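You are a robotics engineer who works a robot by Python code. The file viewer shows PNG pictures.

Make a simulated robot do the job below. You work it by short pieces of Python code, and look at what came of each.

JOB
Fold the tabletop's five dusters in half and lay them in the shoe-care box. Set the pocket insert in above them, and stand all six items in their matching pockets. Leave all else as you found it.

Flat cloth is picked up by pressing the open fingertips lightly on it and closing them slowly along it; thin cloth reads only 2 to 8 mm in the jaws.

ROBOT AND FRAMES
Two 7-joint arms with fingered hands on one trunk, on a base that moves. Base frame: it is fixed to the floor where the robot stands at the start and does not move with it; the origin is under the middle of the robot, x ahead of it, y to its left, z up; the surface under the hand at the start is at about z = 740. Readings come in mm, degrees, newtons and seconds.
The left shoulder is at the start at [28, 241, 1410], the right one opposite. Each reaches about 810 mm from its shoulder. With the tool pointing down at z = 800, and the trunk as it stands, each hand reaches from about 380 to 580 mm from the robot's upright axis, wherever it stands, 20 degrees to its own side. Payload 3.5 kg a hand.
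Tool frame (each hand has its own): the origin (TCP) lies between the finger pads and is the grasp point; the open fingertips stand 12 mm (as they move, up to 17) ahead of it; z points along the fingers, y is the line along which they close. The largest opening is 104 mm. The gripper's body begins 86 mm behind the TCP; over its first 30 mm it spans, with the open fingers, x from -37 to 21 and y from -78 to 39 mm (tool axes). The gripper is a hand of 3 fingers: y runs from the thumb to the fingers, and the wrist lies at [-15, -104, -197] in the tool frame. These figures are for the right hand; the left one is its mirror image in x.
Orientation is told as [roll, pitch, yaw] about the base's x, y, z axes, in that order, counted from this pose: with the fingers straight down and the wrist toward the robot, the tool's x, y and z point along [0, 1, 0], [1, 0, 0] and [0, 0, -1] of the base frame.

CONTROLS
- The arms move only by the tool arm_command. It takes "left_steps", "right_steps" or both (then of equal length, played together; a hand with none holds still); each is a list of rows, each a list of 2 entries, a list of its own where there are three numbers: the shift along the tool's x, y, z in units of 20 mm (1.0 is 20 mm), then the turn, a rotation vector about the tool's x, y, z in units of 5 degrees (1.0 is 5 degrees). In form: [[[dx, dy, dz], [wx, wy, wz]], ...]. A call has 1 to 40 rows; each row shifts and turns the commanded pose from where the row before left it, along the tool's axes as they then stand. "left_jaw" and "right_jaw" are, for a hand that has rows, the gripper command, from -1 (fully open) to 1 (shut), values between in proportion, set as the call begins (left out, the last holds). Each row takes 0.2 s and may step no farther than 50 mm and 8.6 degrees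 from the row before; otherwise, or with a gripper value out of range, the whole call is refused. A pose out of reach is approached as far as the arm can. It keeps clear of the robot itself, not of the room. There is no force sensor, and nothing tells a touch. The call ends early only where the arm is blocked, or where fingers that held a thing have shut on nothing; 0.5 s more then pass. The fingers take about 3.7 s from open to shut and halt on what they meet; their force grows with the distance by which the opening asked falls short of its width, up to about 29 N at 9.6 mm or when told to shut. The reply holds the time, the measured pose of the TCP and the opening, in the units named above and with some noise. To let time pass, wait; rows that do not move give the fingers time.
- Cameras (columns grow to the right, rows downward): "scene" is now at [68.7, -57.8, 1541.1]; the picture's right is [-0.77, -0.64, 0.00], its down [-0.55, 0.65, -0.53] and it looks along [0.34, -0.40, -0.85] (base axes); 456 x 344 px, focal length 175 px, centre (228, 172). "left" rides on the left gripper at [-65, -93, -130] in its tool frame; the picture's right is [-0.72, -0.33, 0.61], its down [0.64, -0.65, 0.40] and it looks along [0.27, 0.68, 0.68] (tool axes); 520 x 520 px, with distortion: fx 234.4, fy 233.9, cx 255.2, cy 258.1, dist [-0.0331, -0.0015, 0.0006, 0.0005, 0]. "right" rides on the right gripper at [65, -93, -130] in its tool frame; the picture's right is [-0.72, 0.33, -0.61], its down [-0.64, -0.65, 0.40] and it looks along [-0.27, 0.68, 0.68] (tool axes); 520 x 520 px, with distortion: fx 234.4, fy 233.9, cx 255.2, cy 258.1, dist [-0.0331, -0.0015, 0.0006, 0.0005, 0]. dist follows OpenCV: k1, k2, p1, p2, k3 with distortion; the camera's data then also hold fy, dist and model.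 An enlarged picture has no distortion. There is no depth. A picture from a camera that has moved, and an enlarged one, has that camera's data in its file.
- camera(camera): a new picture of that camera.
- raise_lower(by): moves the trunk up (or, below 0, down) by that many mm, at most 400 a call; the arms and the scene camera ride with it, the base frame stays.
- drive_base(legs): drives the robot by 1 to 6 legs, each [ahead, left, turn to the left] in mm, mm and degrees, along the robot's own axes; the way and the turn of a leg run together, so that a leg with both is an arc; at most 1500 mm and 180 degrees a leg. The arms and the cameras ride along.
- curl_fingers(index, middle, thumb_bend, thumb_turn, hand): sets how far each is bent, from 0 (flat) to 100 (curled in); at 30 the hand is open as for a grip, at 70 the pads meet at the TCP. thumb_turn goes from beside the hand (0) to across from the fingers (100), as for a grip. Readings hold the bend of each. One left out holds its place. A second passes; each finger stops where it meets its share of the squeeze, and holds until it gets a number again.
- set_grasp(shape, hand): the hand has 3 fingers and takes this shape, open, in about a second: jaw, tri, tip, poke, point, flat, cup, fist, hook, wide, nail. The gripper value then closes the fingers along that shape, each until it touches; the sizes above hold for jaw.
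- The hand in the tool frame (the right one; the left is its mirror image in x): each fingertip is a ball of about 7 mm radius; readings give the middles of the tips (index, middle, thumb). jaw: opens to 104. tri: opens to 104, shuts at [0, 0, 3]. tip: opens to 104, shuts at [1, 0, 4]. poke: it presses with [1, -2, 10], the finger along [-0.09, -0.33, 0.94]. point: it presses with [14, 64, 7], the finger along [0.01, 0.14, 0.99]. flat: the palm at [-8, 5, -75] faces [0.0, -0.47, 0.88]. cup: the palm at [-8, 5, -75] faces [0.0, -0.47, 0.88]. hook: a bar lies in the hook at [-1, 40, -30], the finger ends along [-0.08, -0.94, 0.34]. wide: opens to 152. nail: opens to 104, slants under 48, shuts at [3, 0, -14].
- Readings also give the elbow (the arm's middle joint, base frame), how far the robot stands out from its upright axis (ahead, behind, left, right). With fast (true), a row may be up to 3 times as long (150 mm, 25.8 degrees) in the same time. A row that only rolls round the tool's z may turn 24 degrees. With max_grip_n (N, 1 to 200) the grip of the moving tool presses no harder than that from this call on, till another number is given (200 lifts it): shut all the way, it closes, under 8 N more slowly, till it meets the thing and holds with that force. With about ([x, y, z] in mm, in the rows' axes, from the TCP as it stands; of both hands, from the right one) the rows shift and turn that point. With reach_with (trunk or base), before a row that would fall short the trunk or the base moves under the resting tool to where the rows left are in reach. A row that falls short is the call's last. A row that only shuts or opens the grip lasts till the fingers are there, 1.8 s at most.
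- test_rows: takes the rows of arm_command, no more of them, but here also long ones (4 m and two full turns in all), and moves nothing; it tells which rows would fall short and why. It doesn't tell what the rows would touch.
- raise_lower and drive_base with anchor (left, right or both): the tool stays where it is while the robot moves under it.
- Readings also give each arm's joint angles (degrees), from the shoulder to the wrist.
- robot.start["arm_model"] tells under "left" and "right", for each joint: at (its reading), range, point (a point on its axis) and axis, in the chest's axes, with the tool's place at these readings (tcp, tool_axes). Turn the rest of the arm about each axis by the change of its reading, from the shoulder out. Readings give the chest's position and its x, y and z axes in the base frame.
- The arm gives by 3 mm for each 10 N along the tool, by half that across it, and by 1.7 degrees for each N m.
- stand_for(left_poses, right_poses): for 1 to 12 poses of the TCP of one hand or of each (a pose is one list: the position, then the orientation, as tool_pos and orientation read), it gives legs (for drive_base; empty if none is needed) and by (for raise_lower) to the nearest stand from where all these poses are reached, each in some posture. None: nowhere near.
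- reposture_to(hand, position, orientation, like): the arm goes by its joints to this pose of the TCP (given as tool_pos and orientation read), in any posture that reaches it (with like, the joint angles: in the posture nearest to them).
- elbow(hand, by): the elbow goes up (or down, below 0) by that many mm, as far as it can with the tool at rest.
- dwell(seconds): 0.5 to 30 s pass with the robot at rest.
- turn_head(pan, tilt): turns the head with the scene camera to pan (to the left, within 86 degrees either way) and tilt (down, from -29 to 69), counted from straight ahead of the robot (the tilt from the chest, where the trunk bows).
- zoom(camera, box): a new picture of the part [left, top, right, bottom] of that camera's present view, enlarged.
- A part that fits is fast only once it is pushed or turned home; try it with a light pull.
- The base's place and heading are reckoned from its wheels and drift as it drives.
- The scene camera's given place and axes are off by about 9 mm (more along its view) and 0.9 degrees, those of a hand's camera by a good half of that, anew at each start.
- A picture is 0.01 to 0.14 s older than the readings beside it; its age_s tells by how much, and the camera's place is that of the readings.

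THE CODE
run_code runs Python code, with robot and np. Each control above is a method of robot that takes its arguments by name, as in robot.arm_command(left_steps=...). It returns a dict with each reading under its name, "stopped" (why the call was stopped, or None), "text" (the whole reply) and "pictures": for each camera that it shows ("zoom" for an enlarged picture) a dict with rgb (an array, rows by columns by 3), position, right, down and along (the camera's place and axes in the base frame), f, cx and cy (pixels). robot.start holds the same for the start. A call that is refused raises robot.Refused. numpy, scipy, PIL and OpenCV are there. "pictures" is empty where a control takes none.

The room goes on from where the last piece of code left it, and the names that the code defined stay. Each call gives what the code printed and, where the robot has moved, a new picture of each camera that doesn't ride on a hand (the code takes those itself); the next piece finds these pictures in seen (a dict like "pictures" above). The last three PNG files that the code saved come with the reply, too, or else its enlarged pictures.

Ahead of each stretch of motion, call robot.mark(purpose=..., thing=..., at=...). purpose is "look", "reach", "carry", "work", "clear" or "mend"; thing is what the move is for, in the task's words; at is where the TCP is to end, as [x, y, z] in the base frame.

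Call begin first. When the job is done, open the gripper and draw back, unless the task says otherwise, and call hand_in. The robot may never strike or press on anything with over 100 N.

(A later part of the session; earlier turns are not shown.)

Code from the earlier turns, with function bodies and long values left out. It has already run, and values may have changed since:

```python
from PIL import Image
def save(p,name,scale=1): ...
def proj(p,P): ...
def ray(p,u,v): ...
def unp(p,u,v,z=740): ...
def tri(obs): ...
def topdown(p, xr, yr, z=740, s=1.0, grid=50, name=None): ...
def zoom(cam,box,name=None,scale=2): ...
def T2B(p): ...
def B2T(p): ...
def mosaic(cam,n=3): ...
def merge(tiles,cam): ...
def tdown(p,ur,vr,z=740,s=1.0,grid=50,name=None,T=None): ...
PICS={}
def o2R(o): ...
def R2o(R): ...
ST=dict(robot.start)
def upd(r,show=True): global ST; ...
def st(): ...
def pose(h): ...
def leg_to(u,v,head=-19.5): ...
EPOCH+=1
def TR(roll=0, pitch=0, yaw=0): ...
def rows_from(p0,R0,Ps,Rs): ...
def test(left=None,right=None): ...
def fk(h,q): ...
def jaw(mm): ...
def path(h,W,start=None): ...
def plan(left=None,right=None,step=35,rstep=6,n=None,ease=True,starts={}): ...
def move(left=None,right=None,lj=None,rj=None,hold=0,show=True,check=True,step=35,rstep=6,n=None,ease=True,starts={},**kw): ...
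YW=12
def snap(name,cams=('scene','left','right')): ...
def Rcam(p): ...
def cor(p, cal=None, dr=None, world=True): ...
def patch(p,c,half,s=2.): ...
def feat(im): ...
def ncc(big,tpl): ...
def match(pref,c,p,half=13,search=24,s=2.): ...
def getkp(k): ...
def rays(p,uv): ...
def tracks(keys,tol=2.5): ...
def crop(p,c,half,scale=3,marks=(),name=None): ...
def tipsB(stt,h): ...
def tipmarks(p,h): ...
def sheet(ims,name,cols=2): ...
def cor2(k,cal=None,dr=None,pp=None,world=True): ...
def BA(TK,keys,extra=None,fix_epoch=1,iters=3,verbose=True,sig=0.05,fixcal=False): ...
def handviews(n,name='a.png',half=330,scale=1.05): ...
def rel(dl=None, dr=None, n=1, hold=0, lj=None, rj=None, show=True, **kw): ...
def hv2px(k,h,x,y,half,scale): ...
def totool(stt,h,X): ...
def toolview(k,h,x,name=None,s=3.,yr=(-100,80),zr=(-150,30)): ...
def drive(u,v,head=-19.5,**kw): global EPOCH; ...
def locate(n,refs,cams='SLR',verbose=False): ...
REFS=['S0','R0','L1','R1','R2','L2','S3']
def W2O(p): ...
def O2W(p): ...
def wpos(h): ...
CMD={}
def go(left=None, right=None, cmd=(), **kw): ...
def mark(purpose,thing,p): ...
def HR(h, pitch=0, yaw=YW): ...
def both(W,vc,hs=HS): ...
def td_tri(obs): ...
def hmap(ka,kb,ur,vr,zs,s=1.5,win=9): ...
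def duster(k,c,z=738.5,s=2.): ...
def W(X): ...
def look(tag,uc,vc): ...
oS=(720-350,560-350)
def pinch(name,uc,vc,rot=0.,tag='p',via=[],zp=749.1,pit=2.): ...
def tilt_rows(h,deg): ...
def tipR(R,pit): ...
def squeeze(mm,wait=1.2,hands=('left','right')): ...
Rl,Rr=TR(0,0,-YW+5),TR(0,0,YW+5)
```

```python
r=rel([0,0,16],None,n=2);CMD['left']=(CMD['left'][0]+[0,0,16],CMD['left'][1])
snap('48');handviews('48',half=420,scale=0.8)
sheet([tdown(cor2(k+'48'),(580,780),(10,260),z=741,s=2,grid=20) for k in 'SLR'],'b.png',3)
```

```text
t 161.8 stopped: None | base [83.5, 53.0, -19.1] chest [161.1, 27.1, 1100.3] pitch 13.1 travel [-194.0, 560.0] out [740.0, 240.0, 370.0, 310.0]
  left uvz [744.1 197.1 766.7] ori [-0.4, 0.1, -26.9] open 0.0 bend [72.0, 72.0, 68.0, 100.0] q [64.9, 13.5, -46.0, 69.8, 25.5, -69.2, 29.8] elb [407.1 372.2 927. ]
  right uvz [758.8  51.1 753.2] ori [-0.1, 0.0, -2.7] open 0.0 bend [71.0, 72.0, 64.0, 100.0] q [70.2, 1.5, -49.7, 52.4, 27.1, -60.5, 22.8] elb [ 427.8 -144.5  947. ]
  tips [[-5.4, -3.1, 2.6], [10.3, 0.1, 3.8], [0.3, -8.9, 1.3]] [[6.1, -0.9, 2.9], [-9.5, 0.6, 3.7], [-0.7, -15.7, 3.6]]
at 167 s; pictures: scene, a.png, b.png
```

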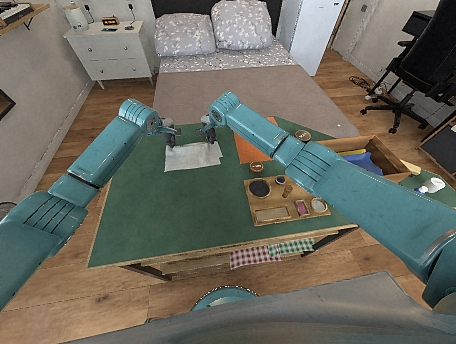

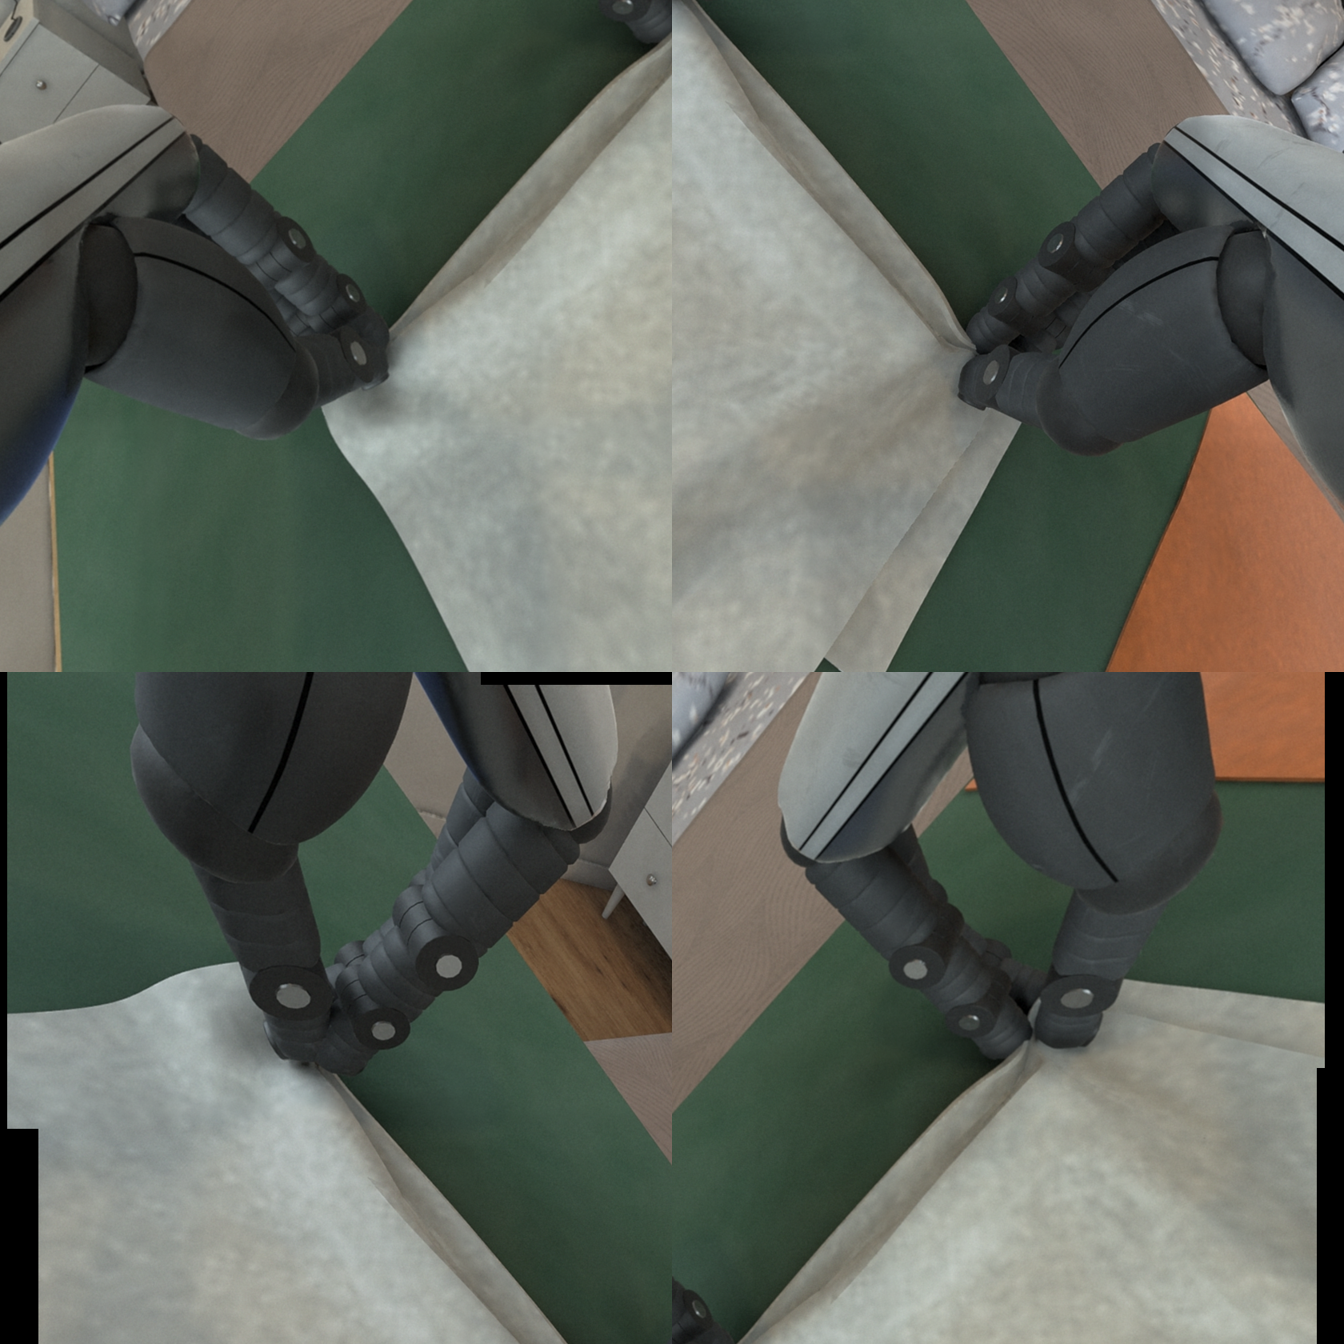

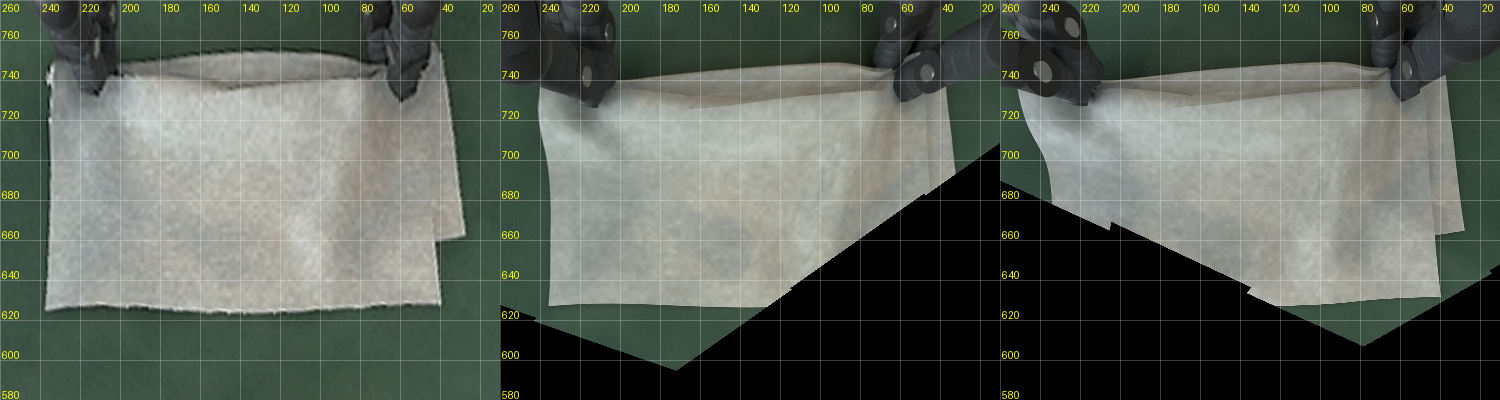

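```python
mark('work','white duster (fold in half)',[660,85,940])
L=both([(738,800,0),(705,880,0),(675,925,0),(660,940,0)],85,hs=74)
for h in L:
    for w,dv in zip(L[h],(50,30,8,0)): w[0][1]+=dv
L['left'][0][0][0]-=5;L['right'][0][0][0]+=5
go(**L,cmd=('left','right'),step=26)
snap('49');handviews('49',half=600,scale=0.6)
crop(PICS['S49'],(oS[0]+400,oS[1]+280),170,3.5,name='b.png')
```

```text
t 169.3 stopped: None | base [83.5, 53.0, -19.1] chest [161.1, 27.0, 1100.6] pitch 13.1 travel [-194.0, 560.0] out [660.0, 240.0, 360.0, 380.0]
  left uvz [669.8 147.  941.4] ori [-0.5, 0.0, -31.7] open 0.0 bend [71.0, 71.0, 69.0, 100.0] q [76.1, 13.1, -43.5, 95.1, 33.9, -99.5, 36.8] elb [434.9 371.5 979. ]
  right uvz [668.8  -1.3 939.9] ori [-0.1, -0.1, -7.6] open 0.0 bend [71.0, 72.0, 64.0, 100.0] q [75.3, 16.1, -43.0, 97.7, 34.5, -100.1, 37.1] elb [ 435.9 -224.4  977. ]
   err left [ 0.3 -0.1  1.4]
   err right [ 0.2 -0.4 -0.1]
at 170 s; pictures: scene, a.png, b.png
```

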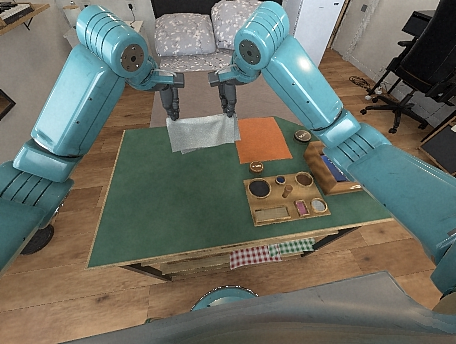

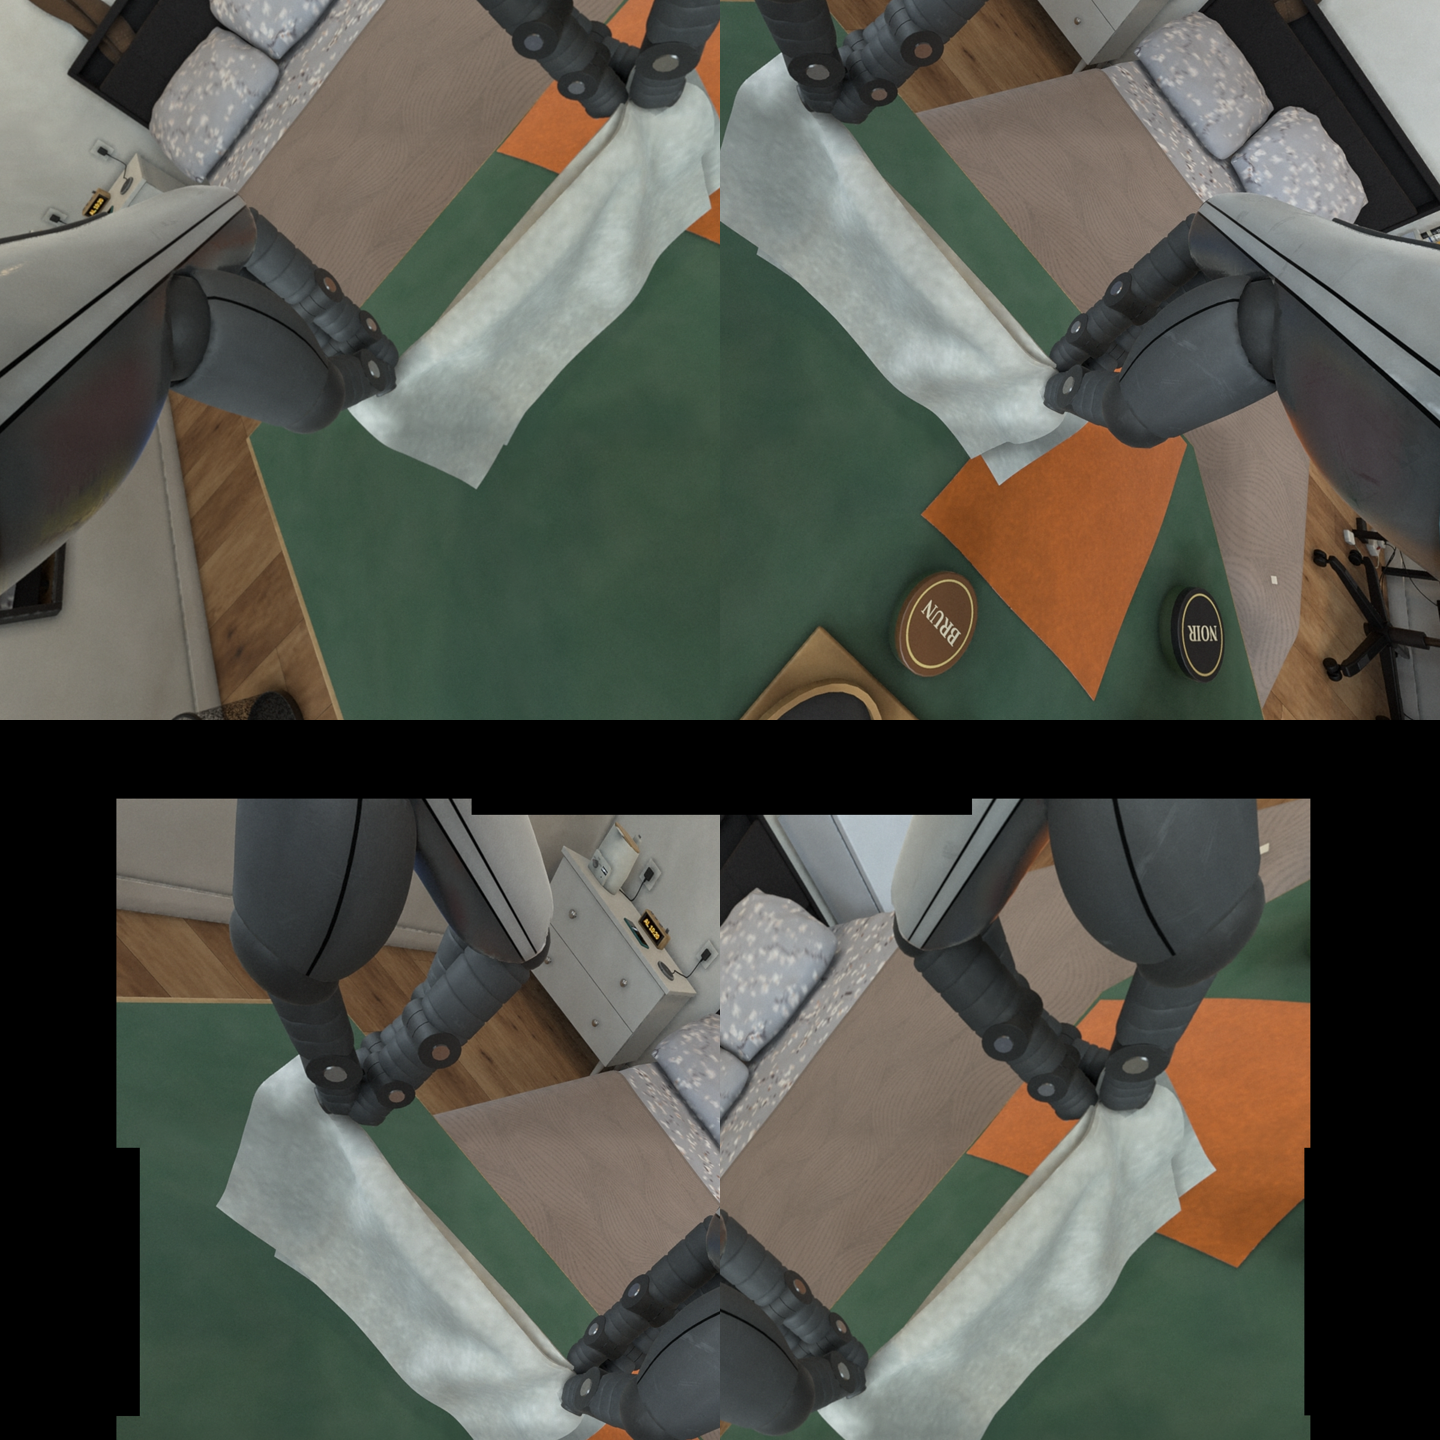

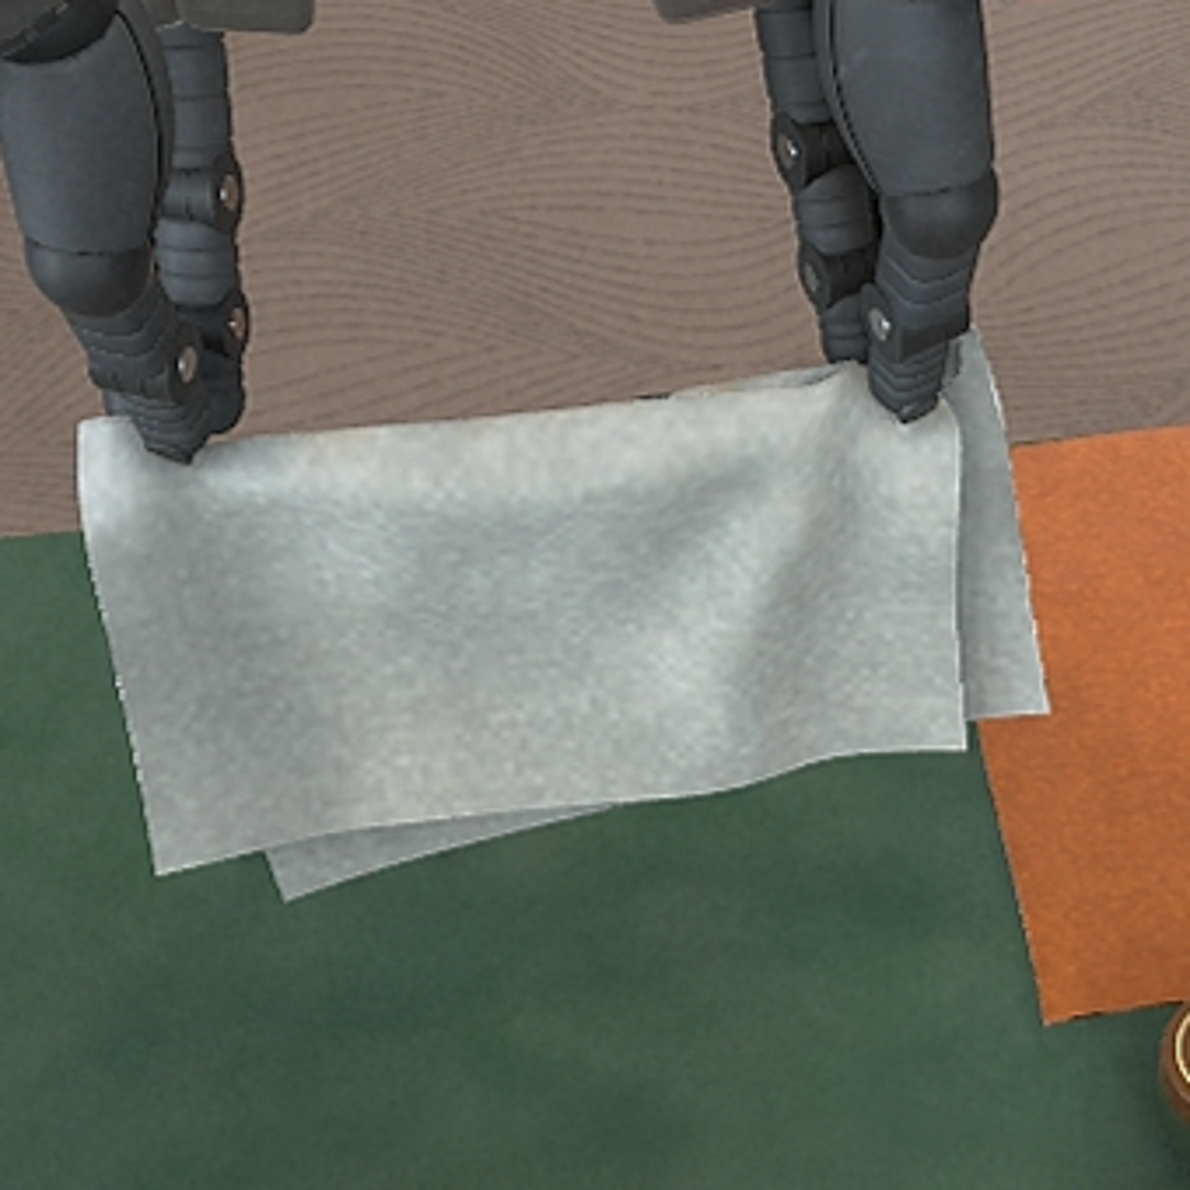

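```python
o3=(oS[0]+400-170,oS[1]+280-170)
for n,h,a,b,c in(('near left','left',(477,489),(217,486),(157,875)),('far left','left',(508,444),(275,536),(287,900)),('near right','right',(460,490),(251,458),(966,749)),('far right','right',(496,450),(279,485),(1049,712))):
    X,r=tri([hv2px('L49',h,*a,600,.6),hv2px('R49',h,*b,600,.6),(cor2('S49'),o3[0]+c[0]/3.5-.5,o3[1]+c[1]/3.5-.5)]);print(n,W(X),r)
print(wpos('left'),wpos('right'))
```

```text
near left [626.7 188.2 828.4] [0.8 0.5 0.5]
far left [639.2 162.7 801.7] [1.  0.6 0.6]
near right [639.5  -9.4 829. ] [0.7 0.4 0.7]
far right [636.2 -28.7 841.6] [0.4 0.3 0.3]
[660.3 158.9 941.4] [660.2  10.6 939.9]
at 170 s; pictures: none, as the robot has not moved
```

```python
mark('mend','white duster',[550,135,764])
L=both([(725,915,0),(742,895,0),(715,872,0),(625,840,0),(575,792,0),(550,764,0)],135,hs=74)
for h in L: L[h][0][0][1]-=15
go(**L,step=24)
snap('50');handviews('50',half=600,scale=0.6)
sheet([tdown(cor2(k+'50'),(500,700),(10,260),z=741,s=2,grid=20) for k in 'SLR'],'b.png',3)
```

```text
t 174.1 stopped: None | base [83.5, 53.0, -19.2] chest [161.2, 26.9, 1100.6] pitch 13.1 travel [-194.0, 560.0] out [550.0, 240.0, 450.0, 380.0]
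  left uvz [560.4 198.9 763.9] ori [0.1, 0.1, -31.8] open 2.0 bend [71.0, 71.0, 66.0, 100.0] q [44.0, 30.8, -48.4, 120.0, 20.0, -86.3, 44.1] elb [314.4 457.2 874. ]
  right uvz [558.7  49.5 764.3] ori [0.0, 0.1, -8.1] open 0.0 bend [71.0, 72.0, 64.0, 100.0] q [50.8, 18.1, -59.0, 112.9, 13.6, -92.1, 53.0] elb [ 356.3 -230.3  872. ]
   err left [ 0.4  1.  -0.1]
   err right [-0.2 -0.3  0.3]
at 174 s; pictures: scene, a.png, b.png
```

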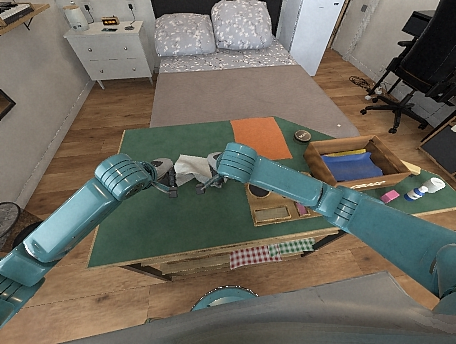

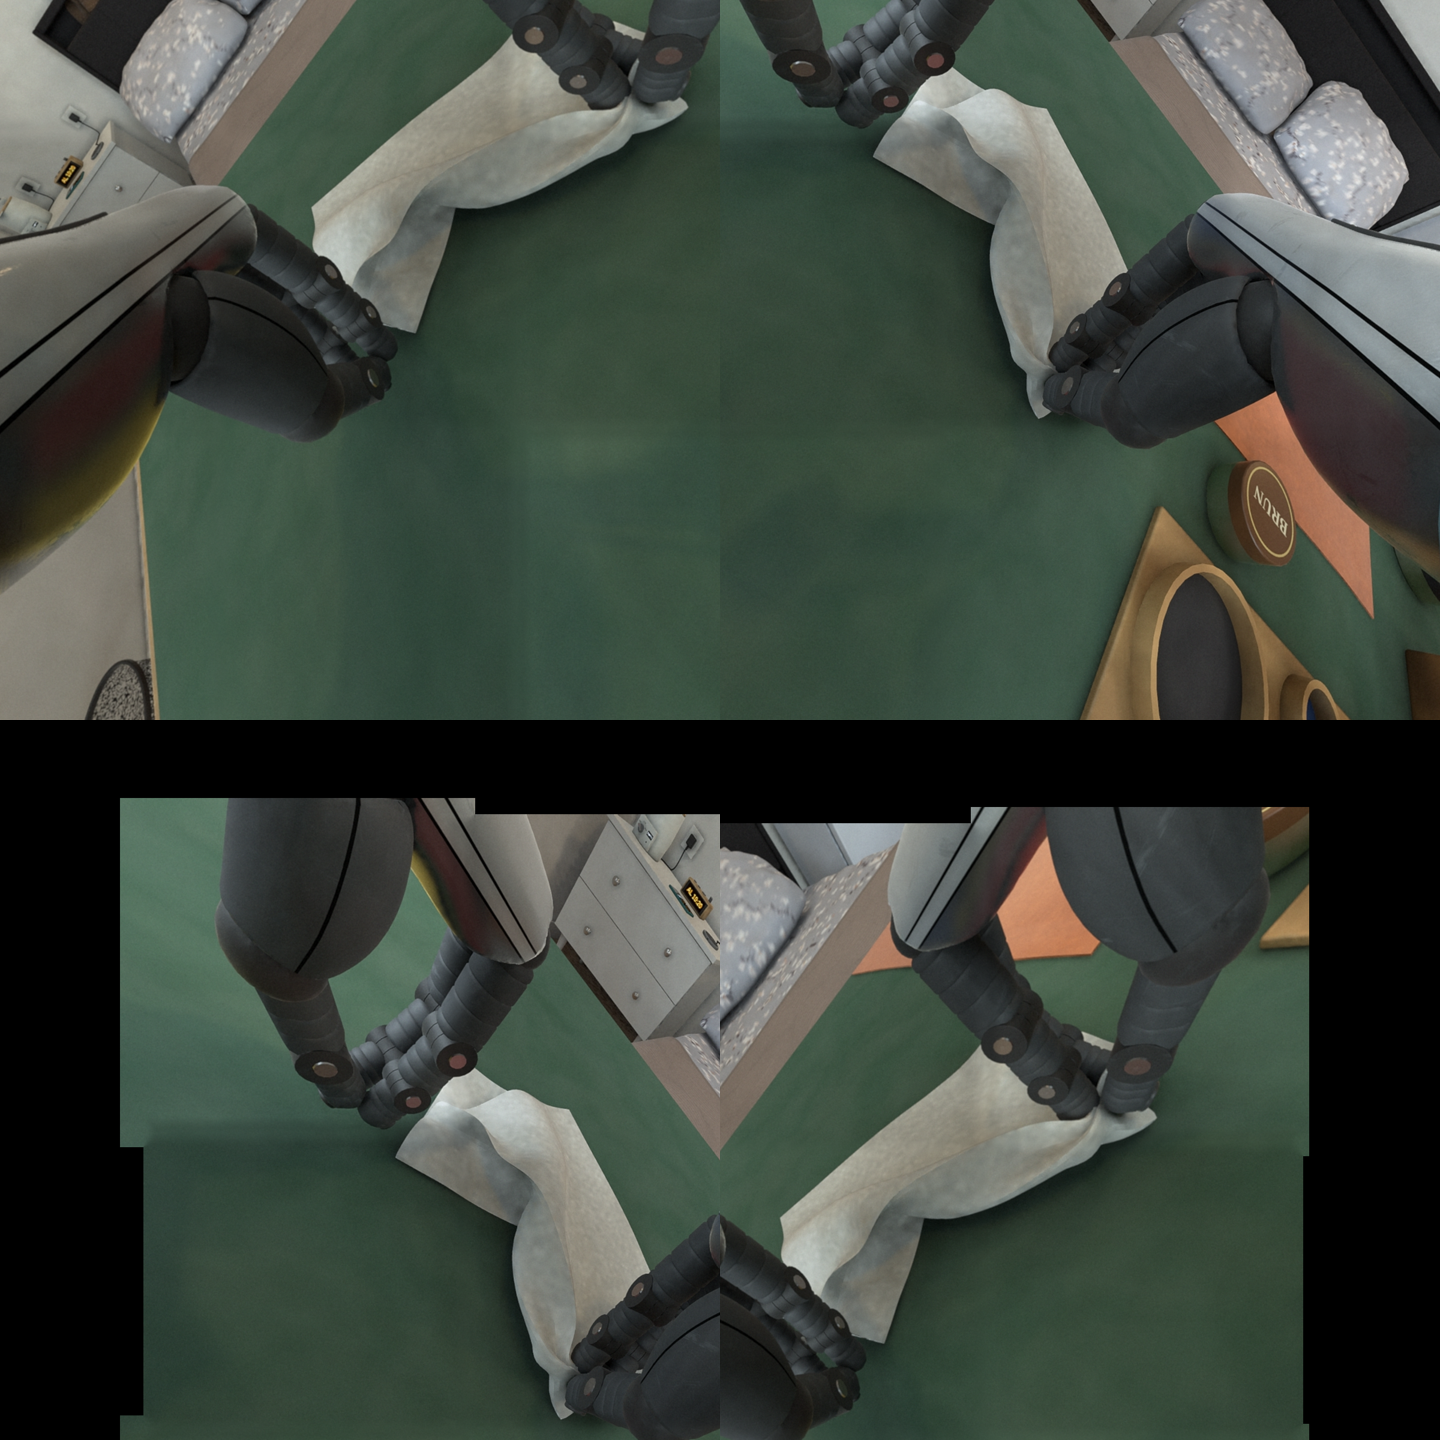

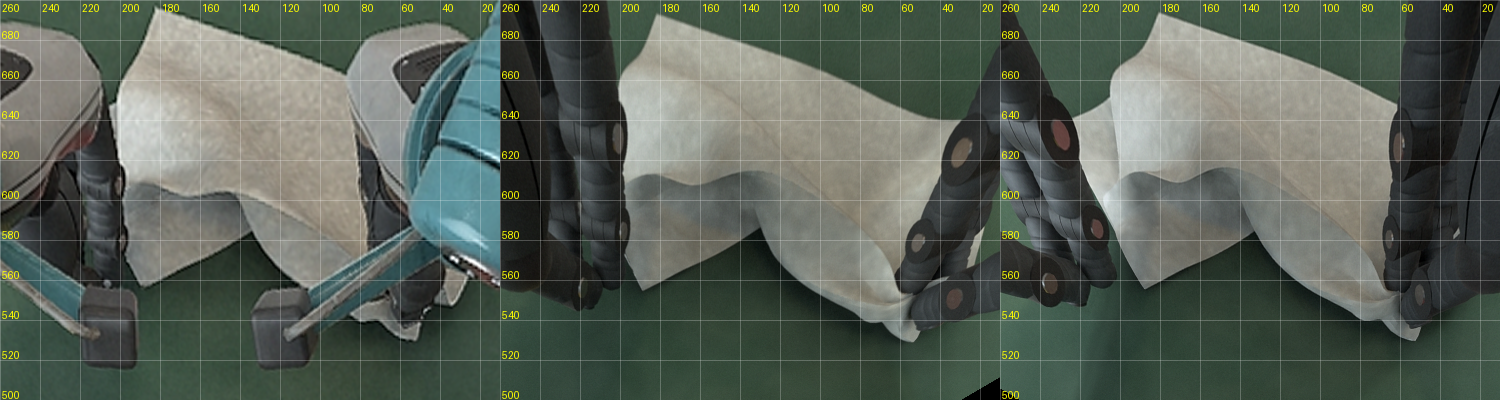

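```python
mark('mend','white duster',[640,115,830])
r=rel([0,0,3],[0,0,5],hold=4,lj=jaw(40),rj=jaw(40))
go(left=[([560,209,815],HR('left')),([620,205,850],HR('left'))],right=[([555,58,815],HR('right')),([600,40,850],HR('right'))],step=30)
snap('51');locate('51',REFS+['S33'])
sheet([tdown(cor2(k+'51'),(500,740),(-30,260),z=741,s=1.8,grid=20) for k in 'SLR'],'b.png',3)
handviews('51',half=700,scale=0.5)
```

```text
t 175.4 stopped: None | base [83.5, 53.0, -19.1] chest [161.2, 27.0, 1100.6] pitch 13.1 travel [-194.0, 560.0] out [570.0, 240.0, 450.0, 380.0]
  left uvz [560.2 199.  766.3] ori [0.0, 0.1, -31.8] open 39.2 bend [55.0, 54.0, 55.0, 100.0] q [44.3, 30.8, -48.3, 120.2, 20.3, -86.7, 44.1] elb [315.4 457.5 875. ]
  right uvz [558.7  49.9 770. ] ori [0.0, 0.2, -8.1] open 40.4 bend [55.0, 55.0, 54.0, 100.0] q [51.3, 17.9, -58.6, 113.4, 14.1, -93.0, 52.8] elb [ 358.8 -228.3  874. ]
  tips [[-5.9, 27.0, 5.1], [10.9, 28.1, 3.9], [-0.5, -27.7, 2.6]] [[6.4, 27.1, 5.0], [-11.6, 27.1, 4.0], [-0.4, -28.1, 3.5]]
t 177.1 stopped: None | base [83.5, 53.0, -19.1] chest [161.2, 26.9, 1100.2] pitch 13.2 travel [-194.0, 560.0] out [640.0, 240.0, 420.0, 370.0]
  left uvz [629.3 192.4 850.5] ori [0.0, 0.2, -31.8] open 39.2 bend [55.0, 54.0, 55.0, 100.0] q [60.3, 24.2, -44.0, 108.9, 30.4, -93.3, 38.1] elb [381.4 426.8 918. ]
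  right uvz [609.1  28.5 850.4] ori [0.0, 0.2, -8.0] open 40.4 bend [55.0, 55.0, 54.0, 100.0] q [61.4, 16.6, -49.3, 109.6, 24.4, -98.7, 45.5] elb [ 397.6 -224.1  913. ]
   err left [-0.6 -1.   0.5]
   err right [ 0.4 -0.   0.4]
drift [-9.02, 7.46, 0.41] Counter({'S51': 704, 'L51': 534, 'R51': 531}) med deg 0.007
at 177 s; pictures: scene, b.png, a.png
```

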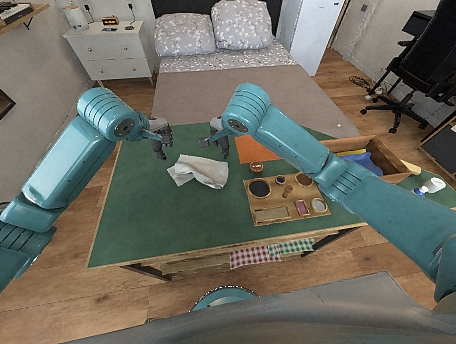

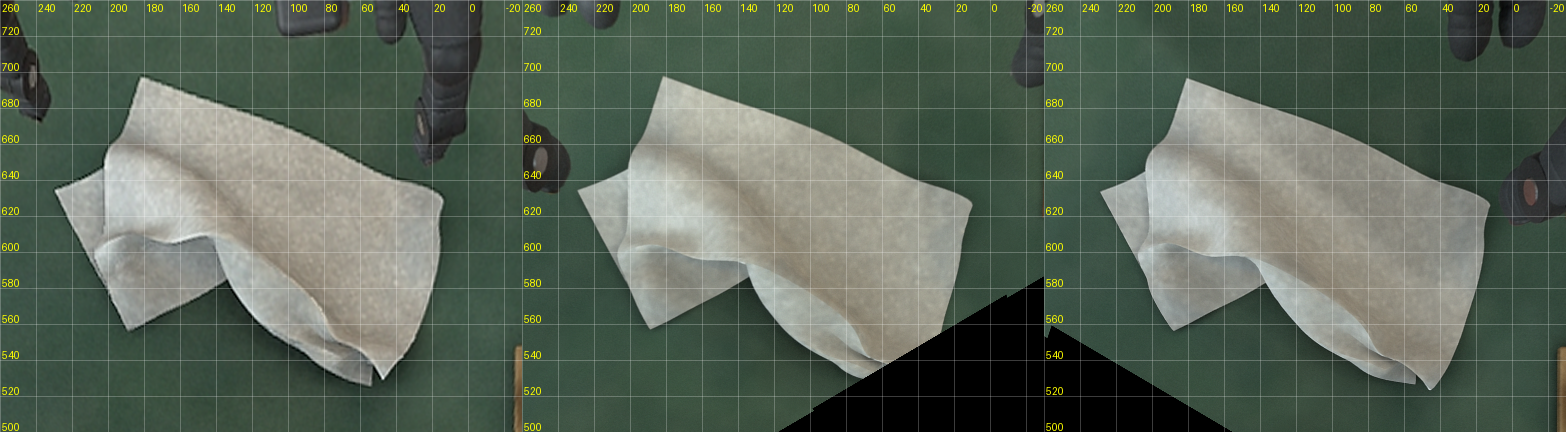

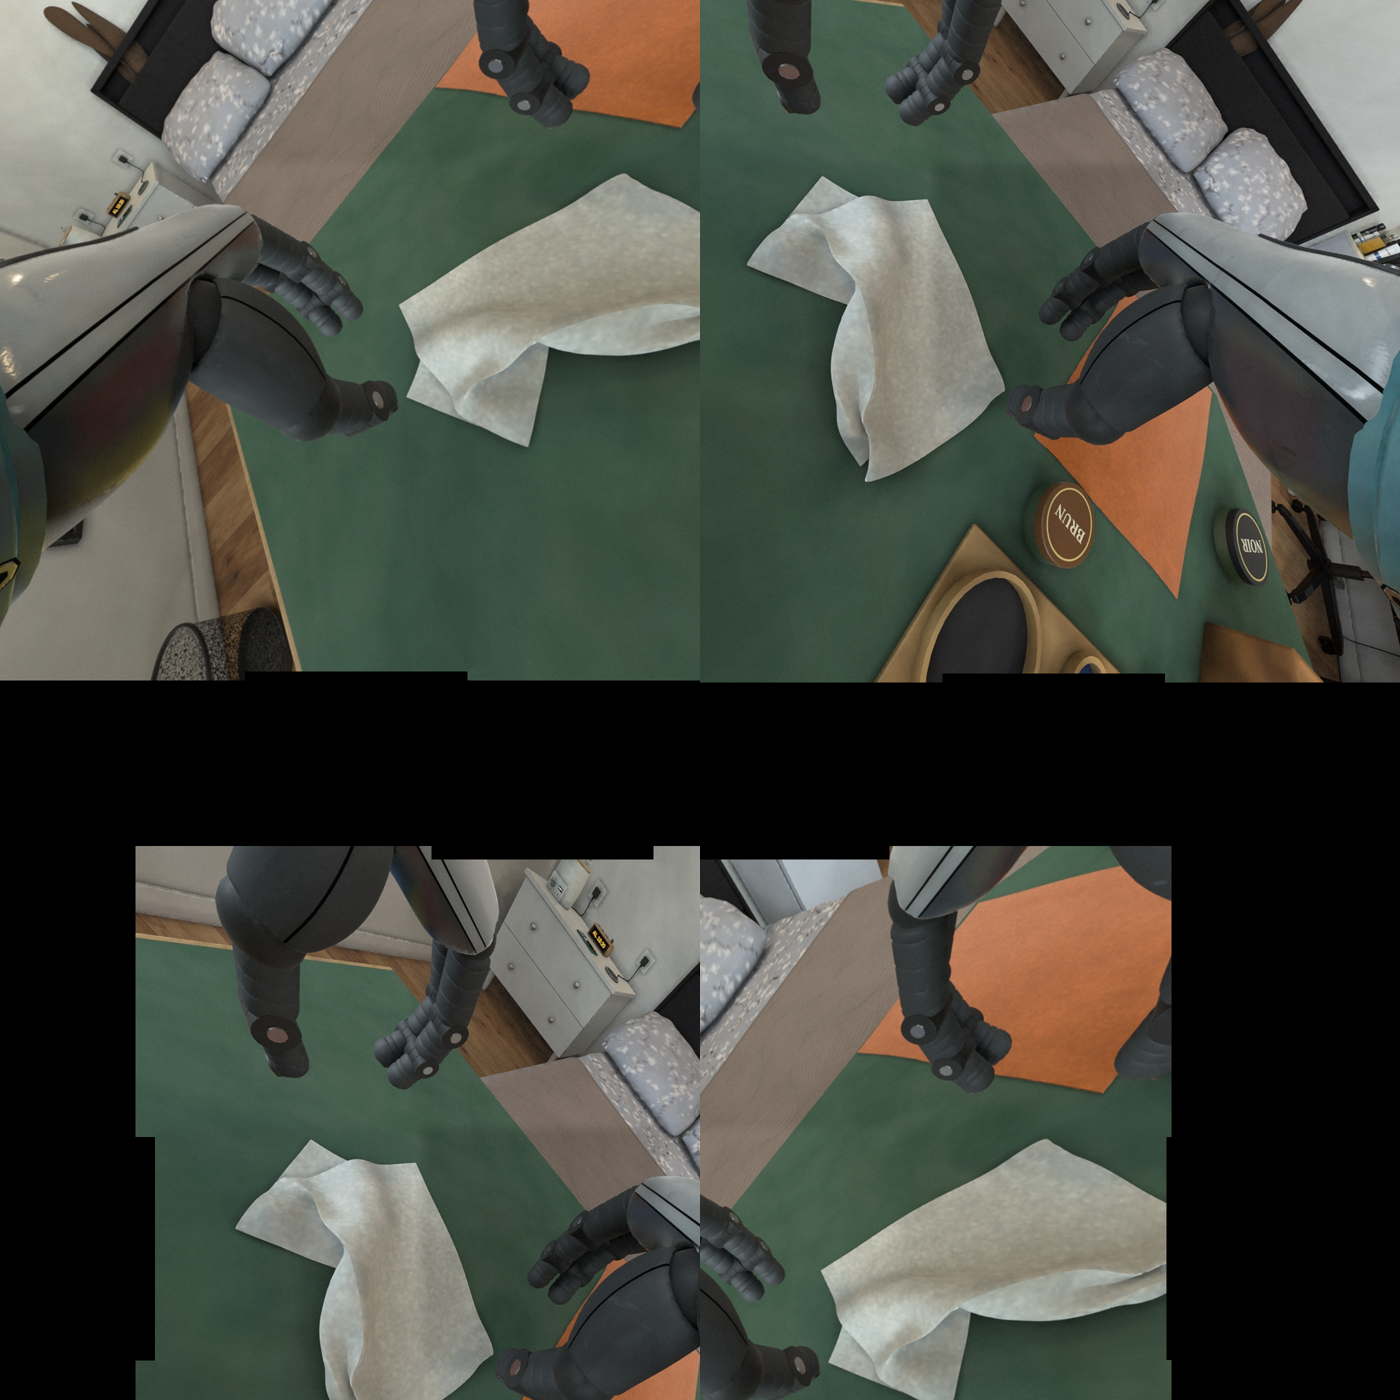

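```python
def zoomat(cam,P,half=45,name=None,scale=1.35):
    # fresh sharp picture round a table point
    base=robot.camera(camera=cam)['pictures'][cam];b=dict(base);b.update(cam=cam,state=ST,epoch=EPOCH)
    c=proj(cor(b),T2B(P))[0];Wd,Hd=(456,344) if cam=='scene' else (520,520);hh=half*Hd/Wd
    x0=float(np.clip(c[0]-half,0,Wd-2*half));y0=float(np.clip(c[1]-hh,0,Hd-2*hh))
    q=robot.zoom(camera=cam,box=[x0,y0,x0+2*half,y0+2*hh])['pictures']['zoom'];q.update(cam=cam,state=dict(ST),epoch=EPOCH)
    im=Image.fromarray(q['rgb']).resize((int(q['rgb'].shape[1]*scale),int(q['rgb'].shape[0]*scale)),Image.BICUBIC)
    return q,im
sheet([zoomat('left',[620,30,742])[1],zoomat('right',[620,30,742])[1],zoomat('scene',[610,60,742],38,scale=1.54)[1],zoomat('right',[670,170,742],50)[1]],'a.png')
print(td_tri([('S51',697,181.5,741),('L51',697.5,182,741),('R51',696.5,181,741)]))
print(td_tri([('S51',629,14,741),('L51',627,10.5,741),('R51',626.5,12.5,741)]))
Hm,Cm=hmap('L51','R51',(560,700),(10,200),np.arange(732,780,1.),win=5)
for i in range(0,Hm.shape[0],15): print(int(700-i/1.5),np.where(Cm[i,15::22]>0.6,Hm[i,15::22],0))
print((200-np.arange(15,Hm.shape[1],22)/1.5).round())
```

```text
(array([699.5, 182.2, 738. ]), array([0.2, 0.2, 0.4]))
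(array([623.3,  14.8, 747.9]), array([0.2, 0.5, 0.6]))
700 [737. 742. 736. 732.   0.   0. 741.   0.   0.   0.   0.   0. 732.]
690 [737. 738. 746. 738. 735. 732.   0.   0.   0.   0.   0.   0.   0.]
680 [737. 737. 762. 738. 746. 742. 734.   0.   0.   0.   0.   0.   0.]
670 [738. 736. 766. 768. 763. 739. 747. 738. 732.   0.   0.   0.   0.]
660 [742. 737. 737. 736. 737. 769. 761. 750. 746. 736.   0.   0.   0.]
650 [748. 749. 741. 735. 736. 737. 773. 760. 753. 746. 735. 732.   0.]
640 [751. 755. 754. 744. 738. 739. 779. 779. 760. 754. 748. 742. 735.]
630 [751. 757. 772. 757.   0. 739. 739. 739. 772. 766. 762. 744. 749.]
620 [  0. 754. 760. 762. 744. 738. 739. 739. 740. 779. 779. 767. 748.]
610 [743. 754.   0. 766.   0. 742. 738. 740. 739. 739. 744. 748. 747.]
600 [751. 753.   0. 769. 768.   0. 740. 739. 738.   0. 744.   0. 740.]
590 [  0. 741. 760. 762. 772. 748.   0. 740. 739. 739. 741. 743. 740.]
580 [746. 741. 738. 735. 777. 772.   0.   0. 739. 738. 740. 739. 739.]
570 [746. 736. 736. 740. 754. 772. 776.   0. 740. 739. 740. 739. 739.]
[190. 175. 161. 146. 131. 117. 102.  87.  73.  58.  43.  29.  14.]
at 177 s; pictures: a.png
```

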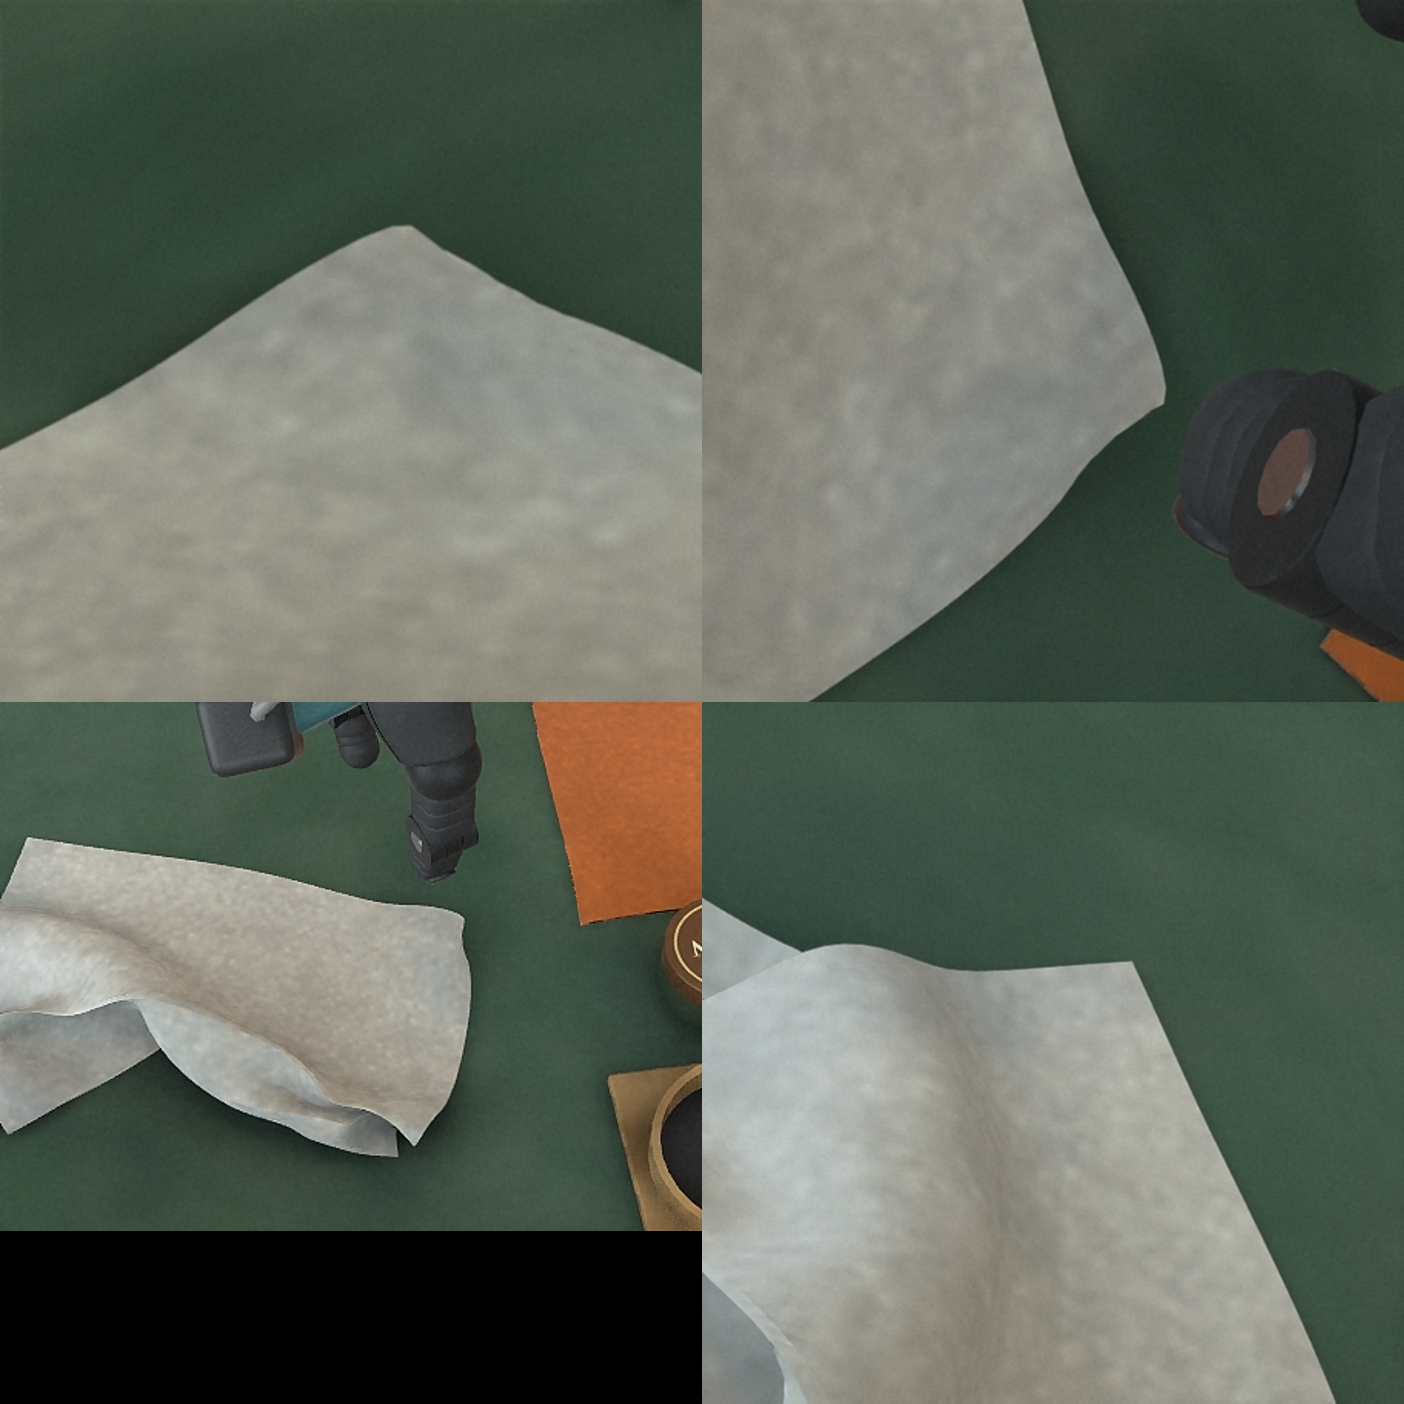

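```python
nrm=np.array([np.cos(np.radians(-22)),np.sin(np.radians(-22)),0])
PL=np.array([689.5,158,0])-31*nrm;PR=np.array([642,44,0])-33*nrm
Rl,Rr=tipR(TR(0,0,-22-15),0.5),tipR(TR(0,0,-22+17),0.5)
print(PL,PR,np.linalg.norm(PL-PR))
cl=T2B(PL)+Rl@np.array([-65,-93,-130]);cr=T2B(PR)+Rr@np.array([65,-93,-130]);print('camera gap',np.linalg.norm(cl-cr))
mark('mend','white duster',[637,113,752])
go(left=[(PL+[0,0,z],Rl) for z in(790,760,750)],right=[(PR+[0,0,z],Rr) for z in(790,760,750)],lj=jaw(33),rj=jaw(36),step=22)
snap('52');handviews('52',half=420,scale=0.7)
sheet([tdown(cor2(k+'52'),(540,740),(-10,240),z=740,s=2,grid=20) for k in 'SLR'],'b.png',3)
```

```text
[660.8 169.6   0. ] [611.4  56.4   0. ] 123.53782548584073
camera gap 49.39903080102792
t 179.4 stopped: None | base [83.5, 53.0, -19.2] chest [160.3, 27.2, 1100.2] pitch 13.1 travel [-194.0, 560.0] out [670.0, 240.0, 400.0, 340.0]
  left uvz [671.4 157.8 753.2] ori [0.4, 0.3, -57.3] open 32.4 bend [57.0, 57.0, 58.0, 100.0] q [59.1, 19.8, -48.5, 83.9, 42.1, -66.7, 5.0] elb [382.2 403.7 907. ]
  right uvz [620.6  45.3 752.8] ori [0.1, 0.3, -24.5] open 36.8 bend [57.0, 56.0, 55.0, 100.0] q [54.4, 10.7, -56.5, 96.1, 8.1, -92.5, 61.0] elb [ 374.6 -192.   880. ]
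   err left [ 1.1 -0.   3.2]
   err right [0.4 0.5 2.8]
at 179 s; pictures: scene, a.png, b.png
```

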